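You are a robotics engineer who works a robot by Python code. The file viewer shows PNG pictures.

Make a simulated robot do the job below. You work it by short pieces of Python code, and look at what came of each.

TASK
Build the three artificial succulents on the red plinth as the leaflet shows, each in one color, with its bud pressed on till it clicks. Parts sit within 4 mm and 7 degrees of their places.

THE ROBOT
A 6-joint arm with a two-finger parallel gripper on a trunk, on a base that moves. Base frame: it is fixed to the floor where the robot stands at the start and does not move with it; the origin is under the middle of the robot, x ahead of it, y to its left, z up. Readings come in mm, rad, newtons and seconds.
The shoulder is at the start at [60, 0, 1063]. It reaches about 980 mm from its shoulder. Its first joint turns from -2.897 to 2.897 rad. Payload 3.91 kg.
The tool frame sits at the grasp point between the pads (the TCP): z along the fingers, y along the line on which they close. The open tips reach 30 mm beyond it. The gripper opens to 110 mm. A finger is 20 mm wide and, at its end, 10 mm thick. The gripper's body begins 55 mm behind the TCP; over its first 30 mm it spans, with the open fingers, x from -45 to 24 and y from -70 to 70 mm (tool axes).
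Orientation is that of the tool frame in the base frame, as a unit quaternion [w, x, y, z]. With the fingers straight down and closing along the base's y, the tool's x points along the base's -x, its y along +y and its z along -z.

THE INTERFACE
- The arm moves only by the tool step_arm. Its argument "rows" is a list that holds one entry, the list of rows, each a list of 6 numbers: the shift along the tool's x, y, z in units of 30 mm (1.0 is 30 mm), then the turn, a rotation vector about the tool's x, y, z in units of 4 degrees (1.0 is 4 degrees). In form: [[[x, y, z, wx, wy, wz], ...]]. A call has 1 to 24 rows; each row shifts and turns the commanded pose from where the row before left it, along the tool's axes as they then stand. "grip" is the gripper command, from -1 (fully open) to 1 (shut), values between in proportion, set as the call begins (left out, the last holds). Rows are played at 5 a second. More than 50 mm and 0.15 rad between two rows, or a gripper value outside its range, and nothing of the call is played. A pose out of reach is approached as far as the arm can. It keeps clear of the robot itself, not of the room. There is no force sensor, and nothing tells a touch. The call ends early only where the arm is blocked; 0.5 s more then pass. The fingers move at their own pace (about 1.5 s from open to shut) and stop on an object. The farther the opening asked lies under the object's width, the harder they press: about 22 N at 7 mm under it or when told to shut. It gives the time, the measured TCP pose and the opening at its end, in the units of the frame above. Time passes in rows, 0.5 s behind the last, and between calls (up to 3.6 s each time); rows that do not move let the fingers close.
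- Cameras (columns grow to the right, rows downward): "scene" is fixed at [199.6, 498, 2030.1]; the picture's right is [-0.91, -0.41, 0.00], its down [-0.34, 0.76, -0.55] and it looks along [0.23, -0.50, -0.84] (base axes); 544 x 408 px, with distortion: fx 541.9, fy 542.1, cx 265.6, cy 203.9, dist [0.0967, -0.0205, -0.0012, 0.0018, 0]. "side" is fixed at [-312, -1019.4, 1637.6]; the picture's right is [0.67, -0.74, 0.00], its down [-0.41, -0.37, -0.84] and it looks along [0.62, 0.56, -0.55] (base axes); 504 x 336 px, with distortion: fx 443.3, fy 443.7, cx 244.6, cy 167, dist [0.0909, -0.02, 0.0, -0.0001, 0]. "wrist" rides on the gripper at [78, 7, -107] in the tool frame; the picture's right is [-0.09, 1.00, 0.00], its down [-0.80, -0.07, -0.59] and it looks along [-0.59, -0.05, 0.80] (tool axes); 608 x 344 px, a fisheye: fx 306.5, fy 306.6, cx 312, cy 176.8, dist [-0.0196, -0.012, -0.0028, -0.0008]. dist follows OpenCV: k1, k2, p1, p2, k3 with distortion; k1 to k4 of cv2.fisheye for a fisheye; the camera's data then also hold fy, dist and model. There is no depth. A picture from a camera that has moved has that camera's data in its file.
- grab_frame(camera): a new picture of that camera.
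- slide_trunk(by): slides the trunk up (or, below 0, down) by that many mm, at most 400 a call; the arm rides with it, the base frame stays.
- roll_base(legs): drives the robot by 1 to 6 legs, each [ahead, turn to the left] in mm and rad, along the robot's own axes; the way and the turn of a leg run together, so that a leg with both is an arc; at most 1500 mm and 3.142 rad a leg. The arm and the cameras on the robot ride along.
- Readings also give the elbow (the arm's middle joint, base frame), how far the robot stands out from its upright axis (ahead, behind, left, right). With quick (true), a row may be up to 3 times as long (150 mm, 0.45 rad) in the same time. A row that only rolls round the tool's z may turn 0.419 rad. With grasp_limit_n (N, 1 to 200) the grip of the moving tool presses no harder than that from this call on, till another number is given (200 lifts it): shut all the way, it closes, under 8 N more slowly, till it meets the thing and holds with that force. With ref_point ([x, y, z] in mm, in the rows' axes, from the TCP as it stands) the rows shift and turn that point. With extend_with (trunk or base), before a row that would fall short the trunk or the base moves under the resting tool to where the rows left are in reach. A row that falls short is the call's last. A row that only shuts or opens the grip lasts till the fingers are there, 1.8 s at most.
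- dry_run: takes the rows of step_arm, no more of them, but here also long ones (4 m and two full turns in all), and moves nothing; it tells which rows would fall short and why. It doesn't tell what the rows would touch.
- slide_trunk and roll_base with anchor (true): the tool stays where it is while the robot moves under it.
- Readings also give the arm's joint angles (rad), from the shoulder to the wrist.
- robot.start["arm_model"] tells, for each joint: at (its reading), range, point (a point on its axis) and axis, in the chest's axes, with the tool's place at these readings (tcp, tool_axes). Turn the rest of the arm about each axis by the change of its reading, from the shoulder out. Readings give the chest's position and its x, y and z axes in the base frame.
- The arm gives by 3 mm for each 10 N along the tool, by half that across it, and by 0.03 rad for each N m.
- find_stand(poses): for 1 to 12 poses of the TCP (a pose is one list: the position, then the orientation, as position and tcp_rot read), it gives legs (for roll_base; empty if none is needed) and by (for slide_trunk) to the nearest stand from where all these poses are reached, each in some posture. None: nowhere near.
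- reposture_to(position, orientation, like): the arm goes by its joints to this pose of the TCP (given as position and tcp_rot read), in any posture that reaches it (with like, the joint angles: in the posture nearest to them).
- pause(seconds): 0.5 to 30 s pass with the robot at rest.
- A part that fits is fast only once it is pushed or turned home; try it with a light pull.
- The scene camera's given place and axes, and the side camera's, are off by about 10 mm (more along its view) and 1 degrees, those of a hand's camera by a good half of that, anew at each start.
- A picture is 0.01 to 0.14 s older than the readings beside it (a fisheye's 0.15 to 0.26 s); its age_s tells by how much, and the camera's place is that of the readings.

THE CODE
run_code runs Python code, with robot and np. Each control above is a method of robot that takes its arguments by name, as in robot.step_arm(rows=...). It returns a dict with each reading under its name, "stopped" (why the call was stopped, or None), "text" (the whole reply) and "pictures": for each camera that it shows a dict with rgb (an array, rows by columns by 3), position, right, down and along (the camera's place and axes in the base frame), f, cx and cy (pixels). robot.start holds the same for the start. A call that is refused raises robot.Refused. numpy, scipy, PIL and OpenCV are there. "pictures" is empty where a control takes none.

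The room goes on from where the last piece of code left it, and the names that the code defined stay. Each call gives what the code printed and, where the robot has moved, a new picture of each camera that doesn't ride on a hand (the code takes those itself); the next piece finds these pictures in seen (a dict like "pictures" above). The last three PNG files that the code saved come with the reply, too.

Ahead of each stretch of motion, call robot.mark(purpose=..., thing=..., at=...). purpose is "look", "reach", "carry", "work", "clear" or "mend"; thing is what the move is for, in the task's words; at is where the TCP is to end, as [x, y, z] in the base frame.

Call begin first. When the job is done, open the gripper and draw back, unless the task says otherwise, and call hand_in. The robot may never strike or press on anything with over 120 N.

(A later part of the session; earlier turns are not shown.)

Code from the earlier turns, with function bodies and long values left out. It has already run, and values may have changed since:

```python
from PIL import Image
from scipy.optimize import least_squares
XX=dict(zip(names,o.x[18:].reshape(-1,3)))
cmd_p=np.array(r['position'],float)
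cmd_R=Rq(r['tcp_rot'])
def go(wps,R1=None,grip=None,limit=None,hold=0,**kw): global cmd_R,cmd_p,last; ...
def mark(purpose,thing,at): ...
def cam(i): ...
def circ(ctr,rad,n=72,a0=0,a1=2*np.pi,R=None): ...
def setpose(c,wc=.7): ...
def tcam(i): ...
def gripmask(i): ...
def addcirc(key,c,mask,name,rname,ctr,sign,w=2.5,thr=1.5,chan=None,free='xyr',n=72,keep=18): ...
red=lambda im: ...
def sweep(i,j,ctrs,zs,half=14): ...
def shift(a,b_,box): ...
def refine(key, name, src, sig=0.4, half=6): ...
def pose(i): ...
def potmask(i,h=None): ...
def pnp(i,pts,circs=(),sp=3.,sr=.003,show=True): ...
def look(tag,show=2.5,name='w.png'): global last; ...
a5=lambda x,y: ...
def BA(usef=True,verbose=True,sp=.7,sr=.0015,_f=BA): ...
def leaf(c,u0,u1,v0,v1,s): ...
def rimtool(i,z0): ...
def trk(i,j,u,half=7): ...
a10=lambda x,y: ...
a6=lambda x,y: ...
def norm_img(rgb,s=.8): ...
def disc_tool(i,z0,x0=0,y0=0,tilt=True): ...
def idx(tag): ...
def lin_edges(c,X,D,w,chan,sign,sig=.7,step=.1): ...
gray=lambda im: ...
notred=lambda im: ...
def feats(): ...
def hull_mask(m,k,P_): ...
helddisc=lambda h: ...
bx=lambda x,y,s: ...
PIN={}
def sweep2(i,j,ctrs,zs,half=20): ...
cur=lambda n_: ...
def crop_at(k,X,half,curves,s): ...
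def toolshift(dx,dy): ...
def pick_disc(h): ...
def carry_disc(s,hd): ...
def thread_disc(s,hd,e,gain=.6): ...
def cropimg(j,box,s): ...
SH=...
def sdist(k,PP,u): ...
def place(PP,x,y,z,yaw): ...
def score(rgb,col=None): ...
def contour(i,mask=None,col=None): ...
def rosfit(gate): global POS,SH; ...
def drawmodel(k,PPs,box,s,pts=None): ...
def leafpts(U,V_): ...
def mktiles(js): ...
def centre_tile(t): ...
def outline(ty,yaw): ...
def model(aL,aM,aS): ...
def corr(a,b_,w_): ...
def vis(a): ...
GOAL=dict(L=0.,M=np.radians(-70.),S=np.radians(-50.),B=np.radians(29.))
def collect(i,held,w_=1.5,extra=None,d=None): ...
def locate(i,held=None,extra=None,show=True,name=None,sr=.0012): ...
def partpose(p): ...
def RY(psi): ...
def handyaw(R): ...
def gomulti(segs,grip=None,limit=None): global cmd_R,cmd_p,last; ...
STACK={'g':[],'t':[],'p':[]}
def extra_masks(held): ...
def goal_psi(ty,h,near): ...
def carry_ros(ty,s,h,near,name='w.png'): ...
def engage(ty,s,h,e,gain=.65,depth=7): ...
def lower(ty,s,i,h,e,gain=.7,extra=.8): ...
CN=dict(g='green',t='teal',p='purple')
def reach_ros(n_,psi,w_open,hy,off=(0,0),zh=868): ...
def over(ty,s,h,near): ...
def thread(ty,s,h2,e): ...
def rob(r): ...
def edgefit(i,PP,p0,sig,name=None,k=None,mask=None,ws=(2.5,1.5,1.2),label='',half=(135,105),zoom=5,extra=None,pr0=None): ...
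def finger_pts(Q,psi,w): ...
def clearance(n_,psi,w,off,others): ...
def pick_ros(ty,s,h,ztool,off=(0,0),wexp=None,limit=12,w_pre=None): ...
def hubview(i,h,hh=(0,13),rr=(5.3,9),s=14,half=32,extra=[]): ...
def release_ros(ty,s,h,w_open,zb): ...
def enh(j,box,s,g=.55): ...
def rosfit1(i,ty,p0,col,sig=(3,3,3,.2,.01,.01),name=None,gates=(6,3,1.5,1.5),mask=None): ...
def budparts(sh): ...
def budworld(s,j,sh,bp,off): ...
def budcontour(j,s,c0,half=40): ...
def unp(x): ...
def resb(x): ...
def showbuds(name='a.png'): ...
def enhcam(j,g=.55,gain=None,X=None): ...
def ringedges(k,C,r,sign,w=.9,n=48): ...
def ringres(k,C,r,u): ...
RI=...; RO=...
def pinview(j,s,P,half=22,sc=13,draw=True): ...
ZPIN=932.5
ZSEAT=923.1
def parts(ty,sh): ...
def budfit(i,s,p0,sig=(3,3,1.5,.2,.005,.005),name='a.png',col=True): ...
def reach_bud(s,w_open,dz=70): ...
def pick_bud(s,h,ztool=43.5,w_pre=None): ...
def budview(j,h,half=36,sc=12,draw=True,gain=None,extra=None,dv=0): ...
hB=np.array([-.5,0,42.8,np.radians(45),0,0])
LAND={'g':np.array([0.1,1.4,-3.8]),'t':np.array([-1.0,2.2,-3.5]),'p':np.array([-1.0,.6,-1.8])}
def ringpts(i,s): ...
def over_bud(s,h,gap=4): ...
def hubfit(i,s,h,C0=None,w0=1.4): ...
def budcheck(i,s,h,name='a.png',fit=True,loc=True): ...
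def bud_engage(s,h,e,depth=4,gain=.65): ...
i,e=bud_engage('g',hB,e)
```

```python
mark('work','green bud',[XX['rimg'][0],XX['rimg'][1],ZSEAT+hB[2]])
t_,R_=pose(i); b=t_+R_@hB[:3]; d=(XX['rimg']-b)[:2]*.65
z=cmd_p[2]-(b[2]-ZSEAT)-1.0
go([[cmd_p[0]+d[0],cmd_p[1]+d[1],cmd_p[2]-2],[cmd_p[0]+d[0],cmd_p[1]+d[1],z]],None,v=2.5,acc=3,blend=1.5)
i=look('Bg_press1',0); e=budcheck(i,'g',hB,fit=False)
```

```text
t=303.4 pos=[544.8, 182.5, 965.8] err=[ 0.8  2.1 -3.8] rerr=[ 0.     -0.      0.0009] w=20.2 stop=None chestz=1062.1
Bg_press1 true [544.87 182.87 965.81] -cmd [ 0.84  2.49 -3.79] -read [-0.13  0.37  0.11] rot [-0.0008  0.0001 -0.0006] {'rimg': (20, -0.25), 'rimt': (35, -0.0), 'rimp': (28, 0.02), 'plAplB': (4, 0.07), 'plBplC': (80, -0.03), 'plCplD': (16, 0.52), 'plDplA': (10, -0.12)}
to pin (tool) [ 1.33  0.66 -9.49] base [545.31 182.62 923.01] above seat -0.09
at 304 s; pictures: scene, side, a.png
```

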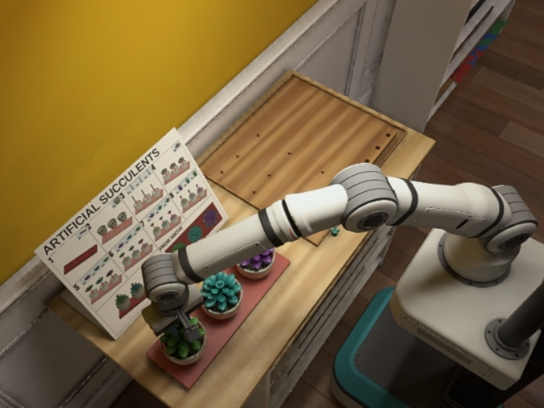

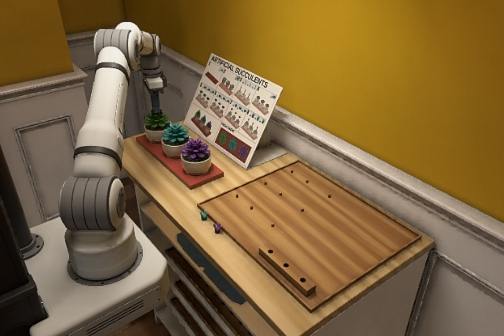

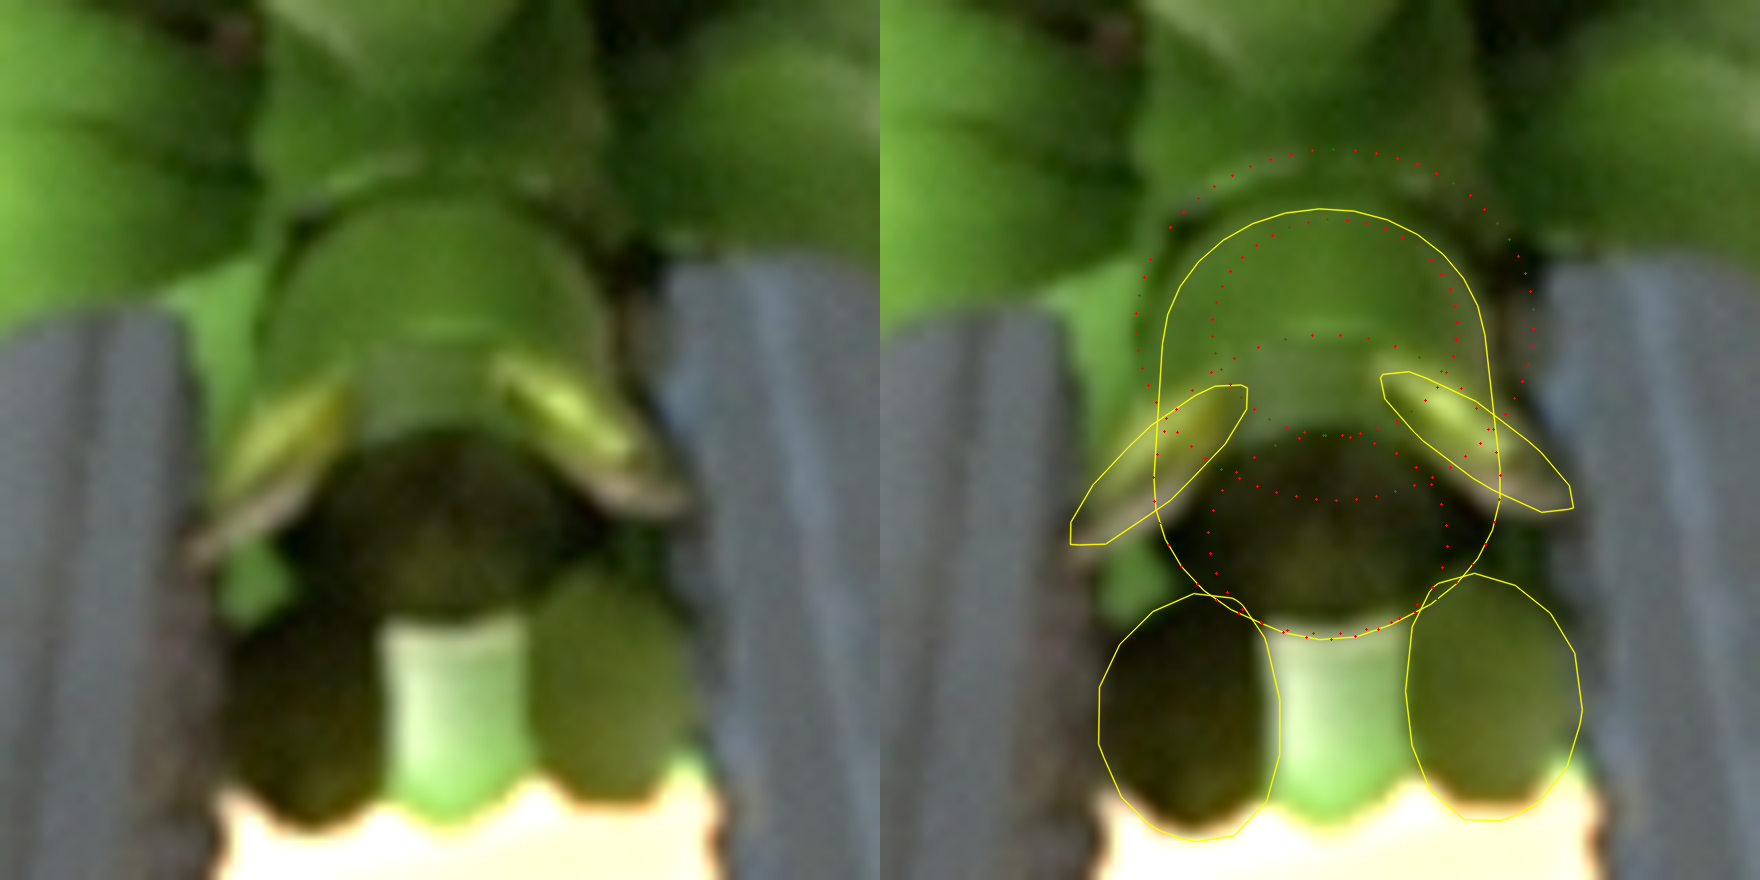

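```python
zc_seat=cmd_p[2]
go([cmd_p-[0,0,7]],None,v=2.5,acc=3)
i=look('Bg_press2',0); e=budcheck(i,'g',hB,fit=False)
```

```text
t=304.8 pos=[544.1, 181.6, 963.1] err=[0.1 1.2 0.5] rerr=[ 0.0011 -0.0043  0.0009] w=20.2 stop=None chestz=1063.3
Bg_press2 true [544.91 182.45 964.26] -cmd [0.89 2.07 1.66] -read [0.91 0.95 1.16] rot [-0.0003 -0.0026 -0.0006] {'rimg': (23, -0.31), 'rimt': (35, -0.0), 'rimp': (29, -0.07), 'plBplC': (80, 0.0), 'plCplD': (18, 0.25), 'plDplA': (9, -0.25)}
to pin (tool) [  1.63   0.97 -11.04] base [545.48 182.22 921.46] above seat -1.64
at 305 s; pictures: scene, side, a.png
```

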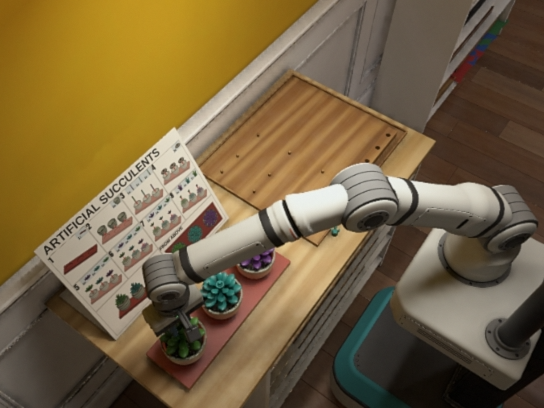

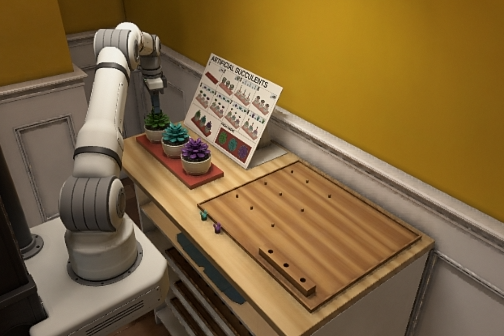

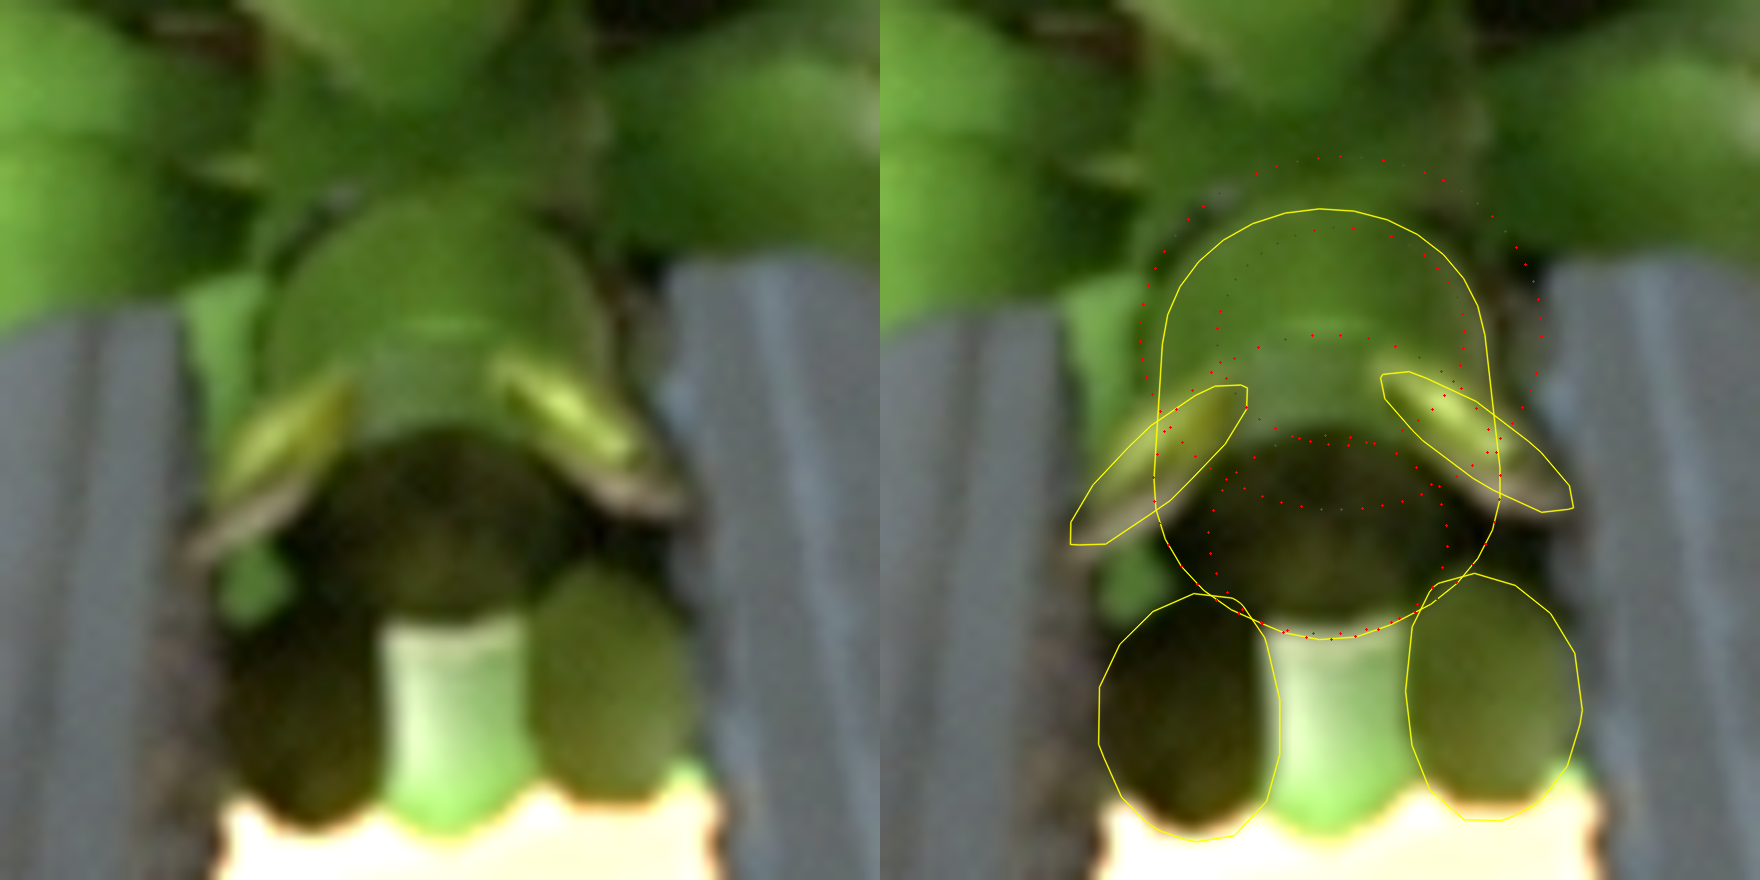

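```python
jp=i
go([cmd_p+[0,0,9.0]],None,v=3,acc=3)
i=look('Bg_pull',0); e=budcheck(i,'g',hB,fit=False)
def blink(a,b,box=(225,25,415,190),s=5):
    A=enh(a,box,s,.7); B=enh(b,box,s,.7); g=lambda x:x.astype(float)@[.3,.5,.2]
    D=np.stack([g(A),g(B),g(B)],-1).astype(np.uint8); return np.hstack([B,D])
Image.fromarray(blink(jp,i)).save('b.png')
```

```text
t=306.5 pos=[544.5, 182.2, 966.2] err=[ 0.5  1.8 -5.4] rerr=[ 0.     -0.      0.0009] w=20.2 stop=None chestz=1063.4
Bg_pull true [544.8  182.26 967.39] -cmd [ 0.78  1.88 -4.21] -read [ 0.3  -0.04  1.19] rot [-0.0008 -0.0002 -0.0003] {'rimg': (23, -0.44), 'rimt': (36, -0.1), 'rimp': (31, 0.01), 'plAplB': (4, 0.17), 'plBplC': (80, 0.0), 'plCplD': (18, 0.2), 'plDplA': (10, -0.11)}
to pin (tool) [ 1.55  1.24 -7.91] base [545.26 182.   924.59] above seat 1.49
at 307 s; pictures: scene, side, a.png, b.png
```

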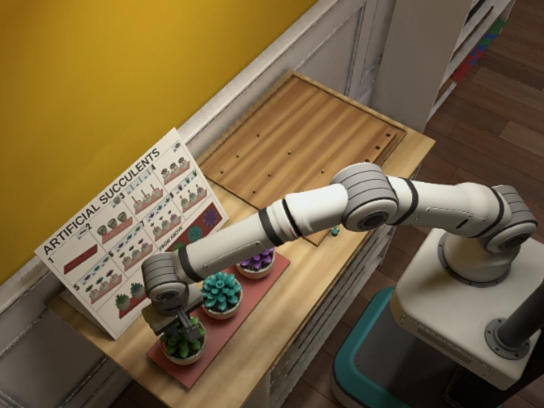

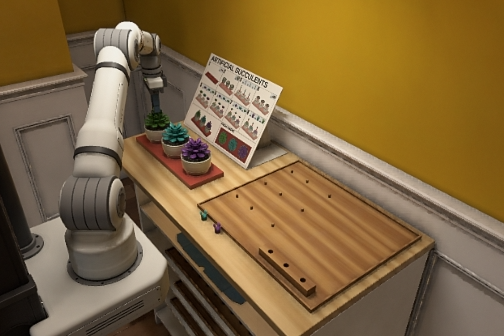

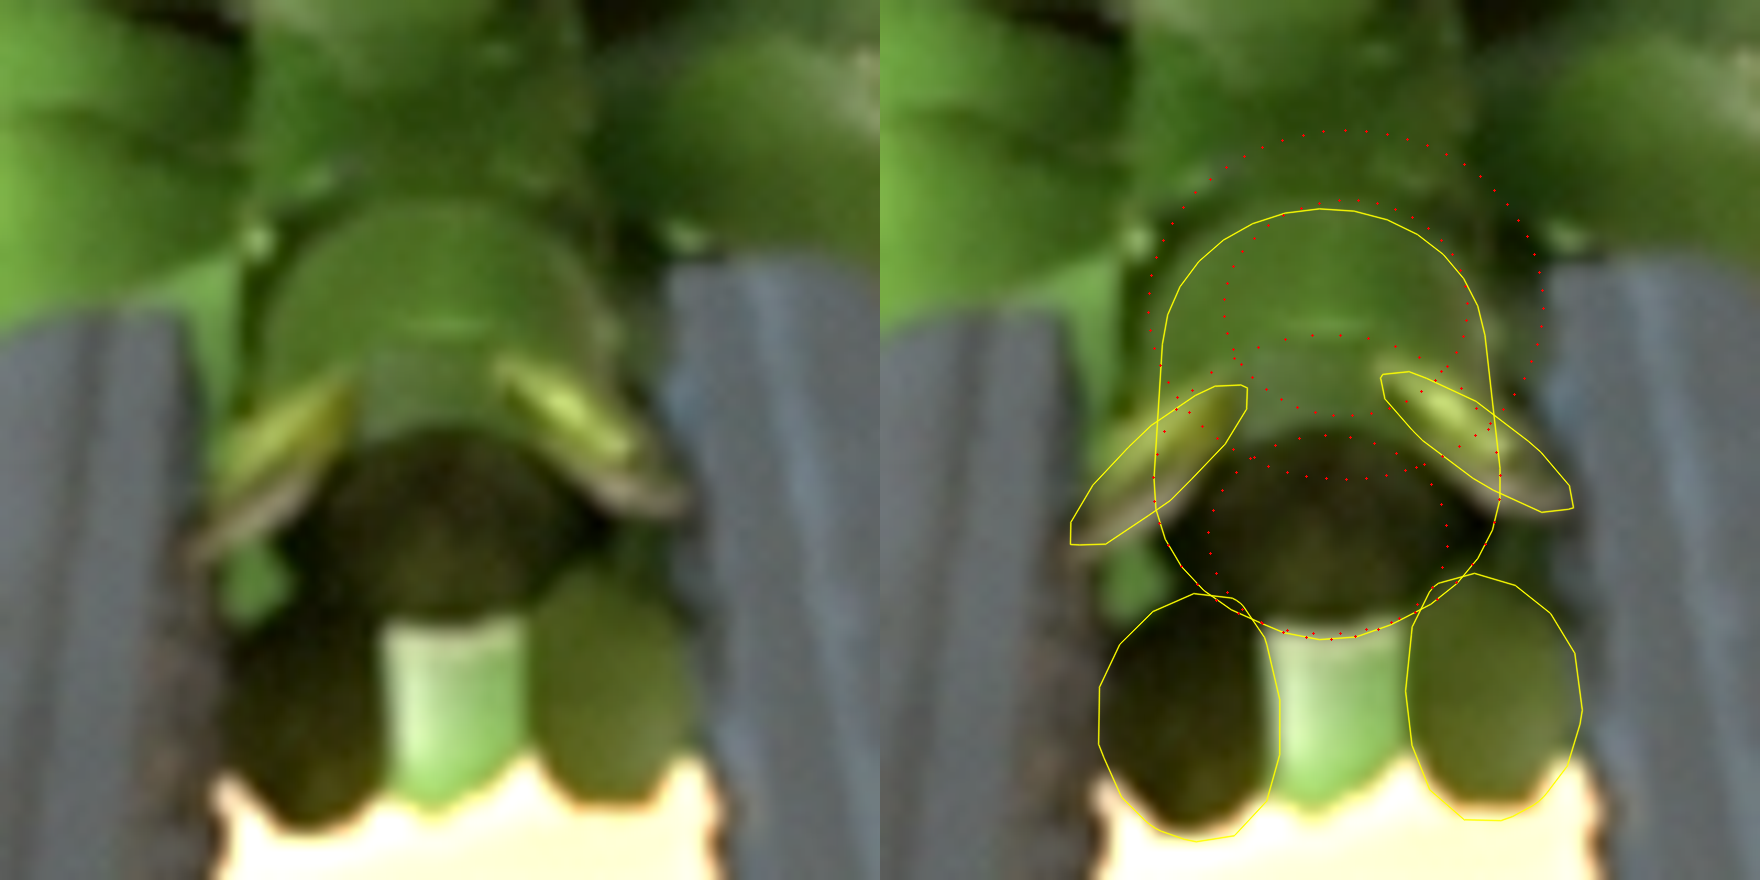

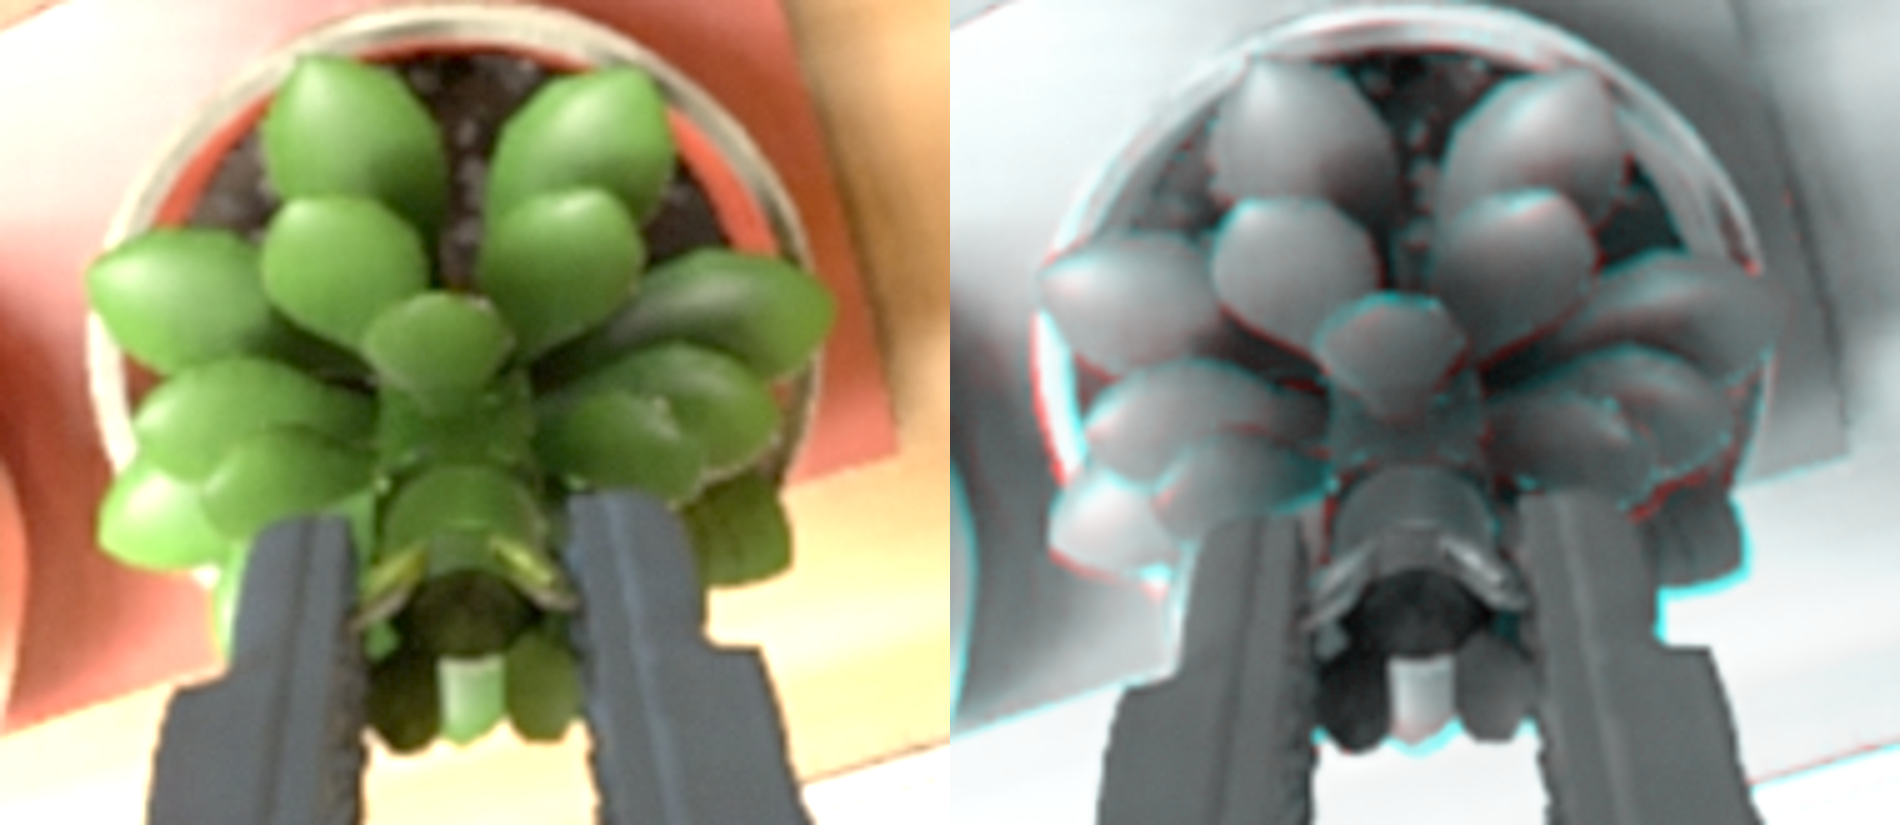

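```python
ims=[]
for t,s in(('stg_rel','g'),('stt_over','g'),('stp_rel','t'),('dC_rel','t')):
    j=idx(t); k=cam(j); C=XX['rim'+s][:2]
    cs=[circ([*C,z],r,30) for z,r in((850,5.5),(860,5.5),(870,5.5),(880,5.5),(922,4.5))]
    ims.append(crop_at(k,np.array([[*C,880]]),70,cs,6))
Image.fromarray(np.vstack([np.hstack(ims[:2]),np.hstack(ims[2:])])).save('a.png')
Image.fromarray(np.hstack([cropimg(idx('dC_grip'),(240,60,400,220),5),cropimg(idx('dC_rel'),(240,60,400,220),5)])).save('b.png')
```

```text
at 307 s; pictures: a.png, b.png
```

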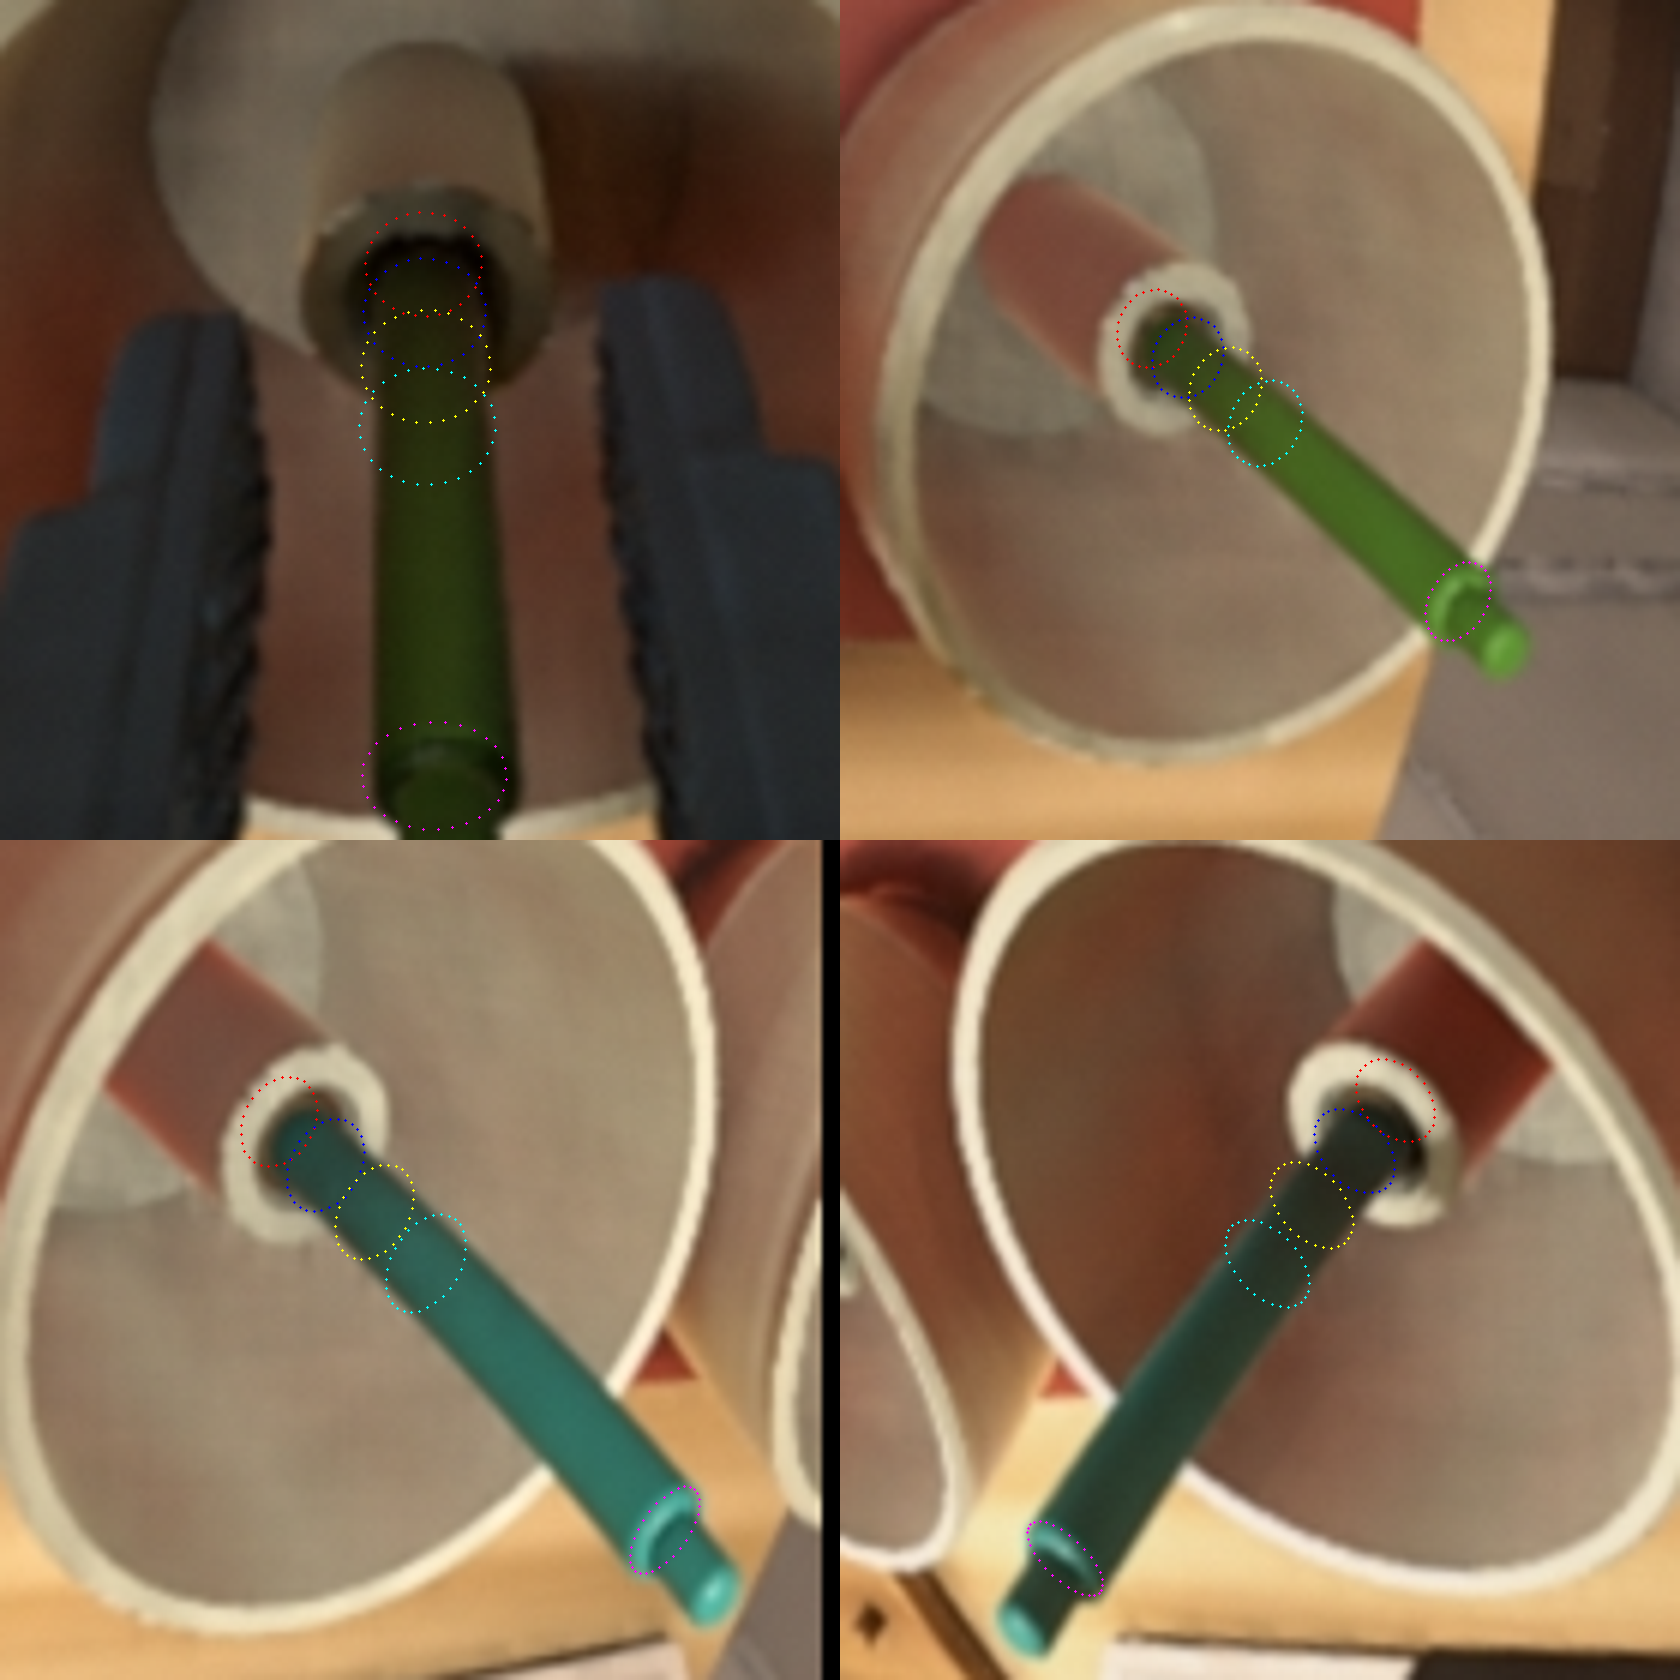

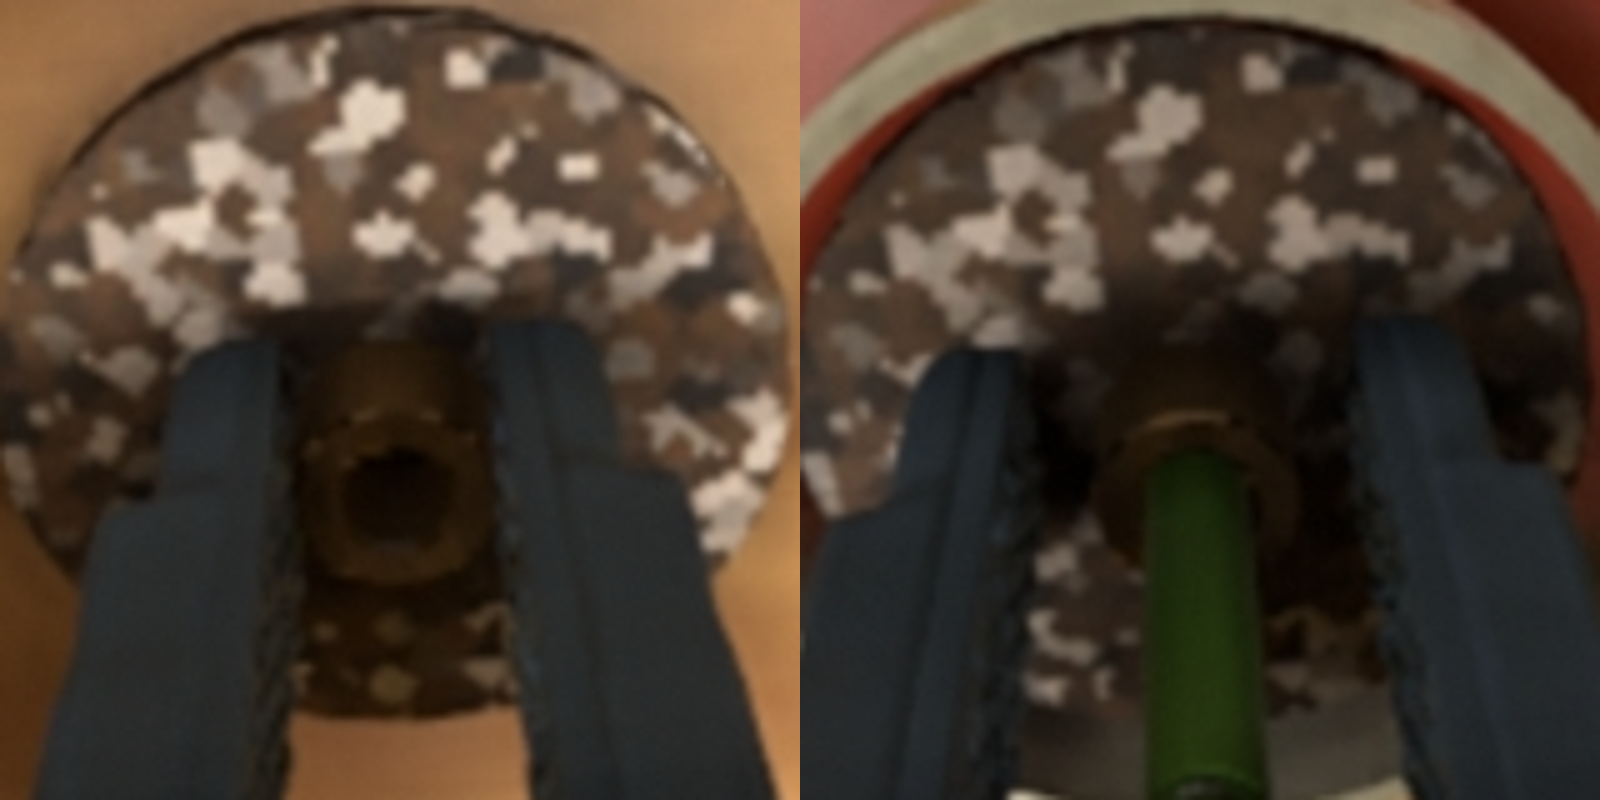

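```python
jq=i
go([cmd_p+[0,0,8.5]],None,v=3,acc=3)
i=look('Bg_pull2',0); e=budcheck(i,'g',hB,fit=False)
Image.fromarray(blink(jq,i)).save('b.png')
```

```text
t=308.1 pos=[543.6, 181.3, 975.8] err=[-0.4  0.9 -4.3] rerr=[ 0.     -0.      0.0009] w=20.2 stop=None chestz=1063.5
Bg_pull2 true [544.65 182.26 975.84] -cmd [ 0.62  1.88 -4.26] -read [1.05 0.76 0.04] rot [-0.0001 -0.0003 -0.0006] {'rimg': (19, -0.12), 'rimt': (33, -0.1), 'rimp': (32, 0.04), 'plAplB': (4, 0.23), 'plBplC': (80, 0.0), 'plCplD': (18, 0.44), 'plDplA': (9, 0.01)}
to pin (tool) [1.41 1.28 0.54] base [545.11 182.03 933.04] above seat 9.94
at 309 s; pictures: scene, side, a.png, b.png
```

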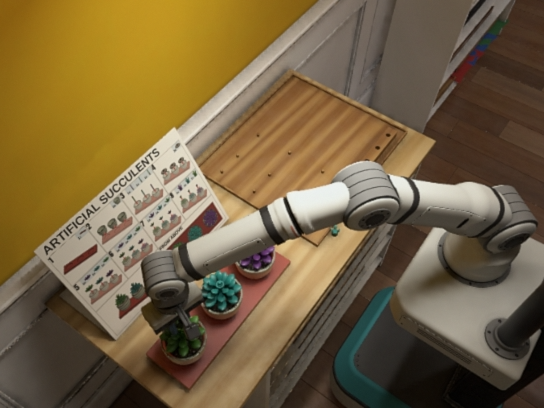

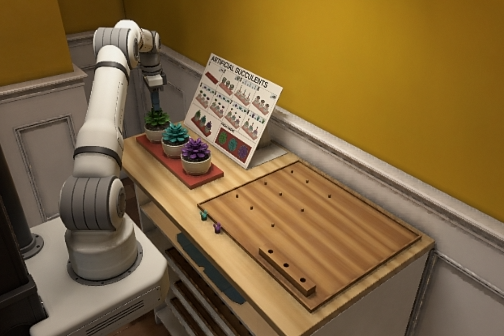

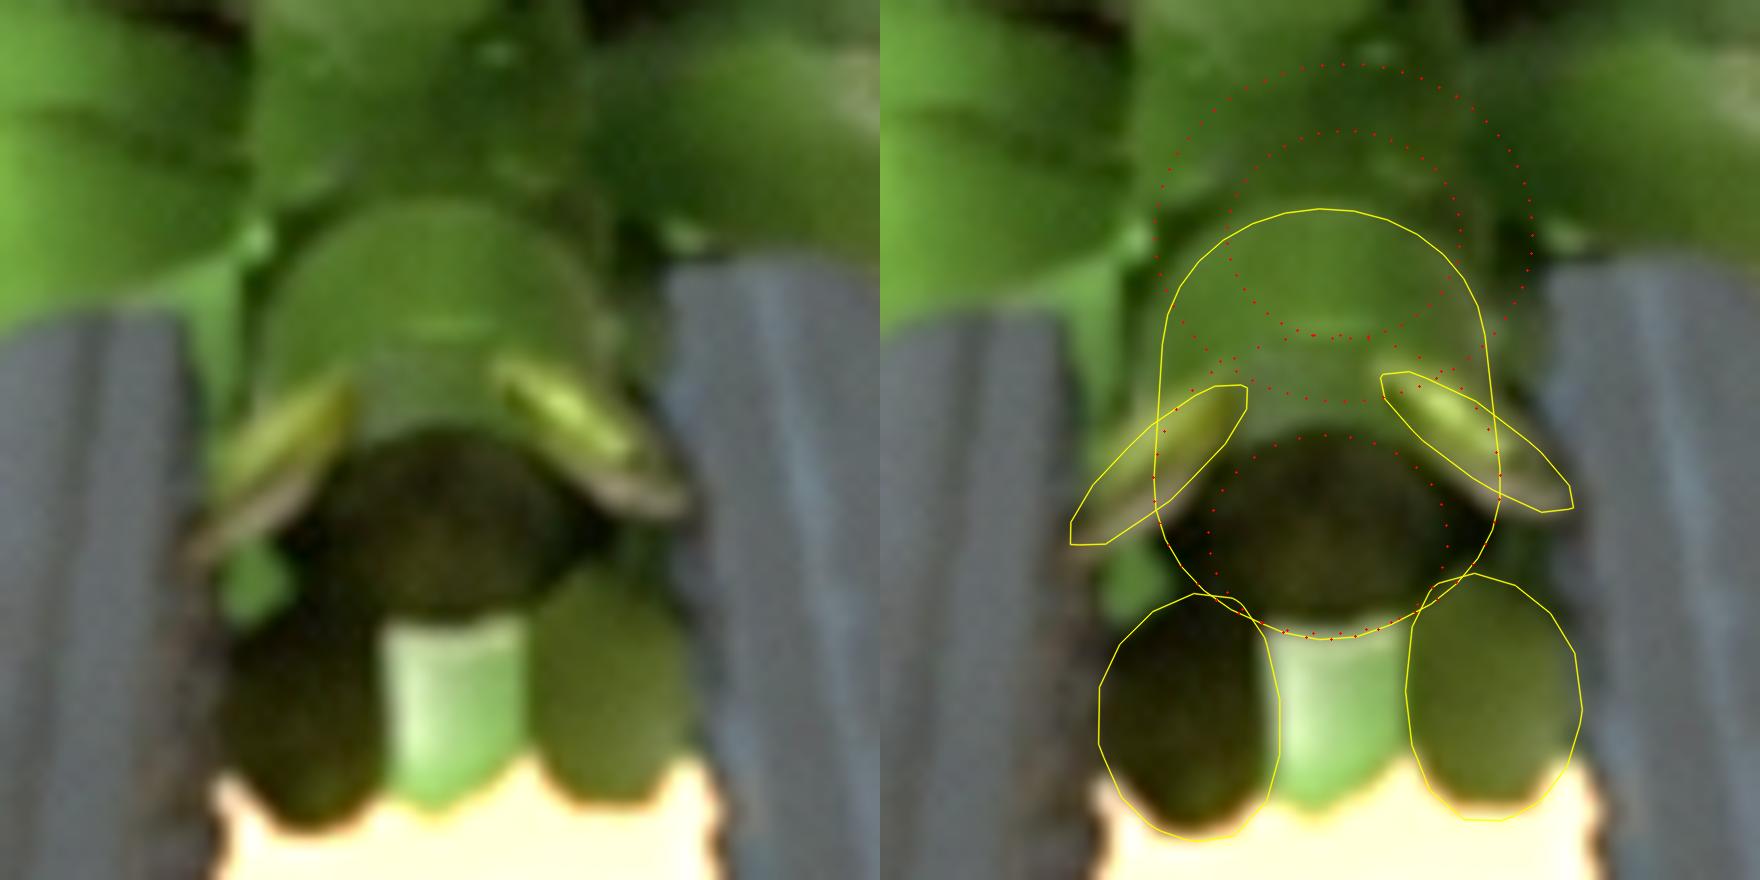

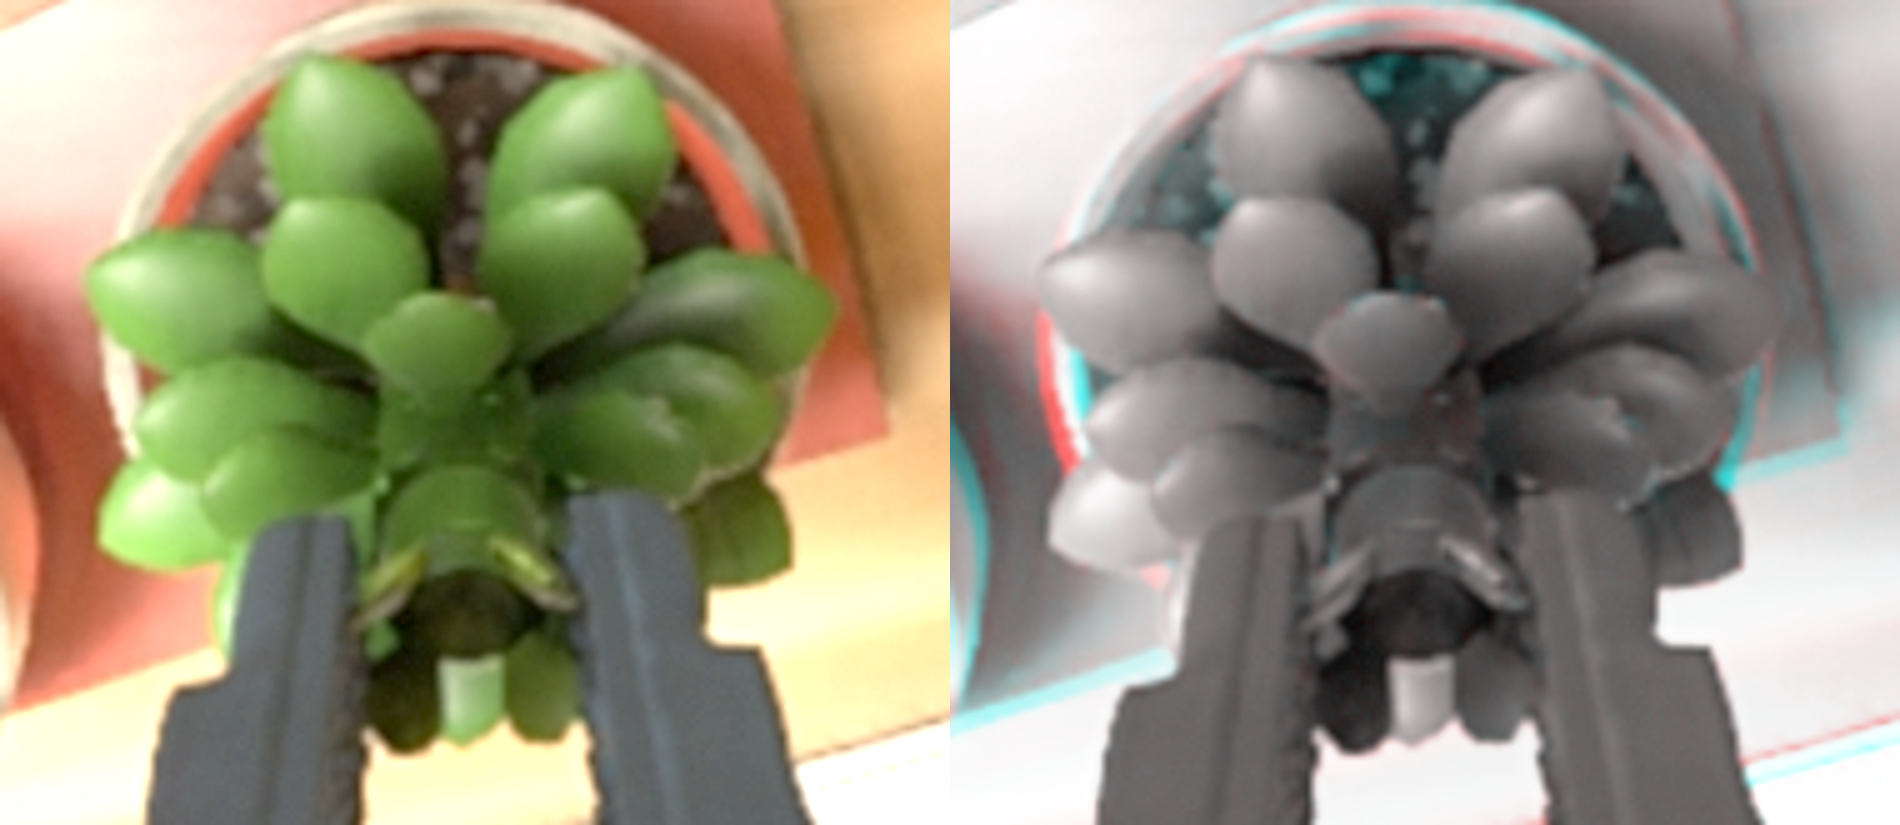

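```python
go([cmd_p-[0,0,12.2]],None,v=4,acc=3)
i=look('Bg_back',0); e=budcheck(i,'g',hB,fit=False)
Image.fromarray(blink(jp,i)).save('b.png')
```

```text
t=309.7 pos=[545.3, 181.9, 965.5] err=[ 1.3  1.5 -2.4] rerr=[0.0048 0.003  0.0029] w=20.2 stop=None chestz=1063.5
Bg_back true [545.06 182.01 965.02] -cmd [ 1.03  1.63 -2.88] -read [-0.24  0.21 -0.48] rot [ 0.0018  0.0012 -0.0004] {'rimg': (24, -0.15), 'rimt': (35, -0.1), 'rimp': (34, -0.01), 'plAplB': (4, 0.16), 'plBplC': (80, -0.01), 'plCplD': (17, 0.56), 'plDplA': (9, -0.11)}
to pin (tool) [  1.81   1.29 -10.27] base [545.46 181.87 922.22] above seat -0.88
at 310 s; pictures: scene, side, a.png, b.png
```

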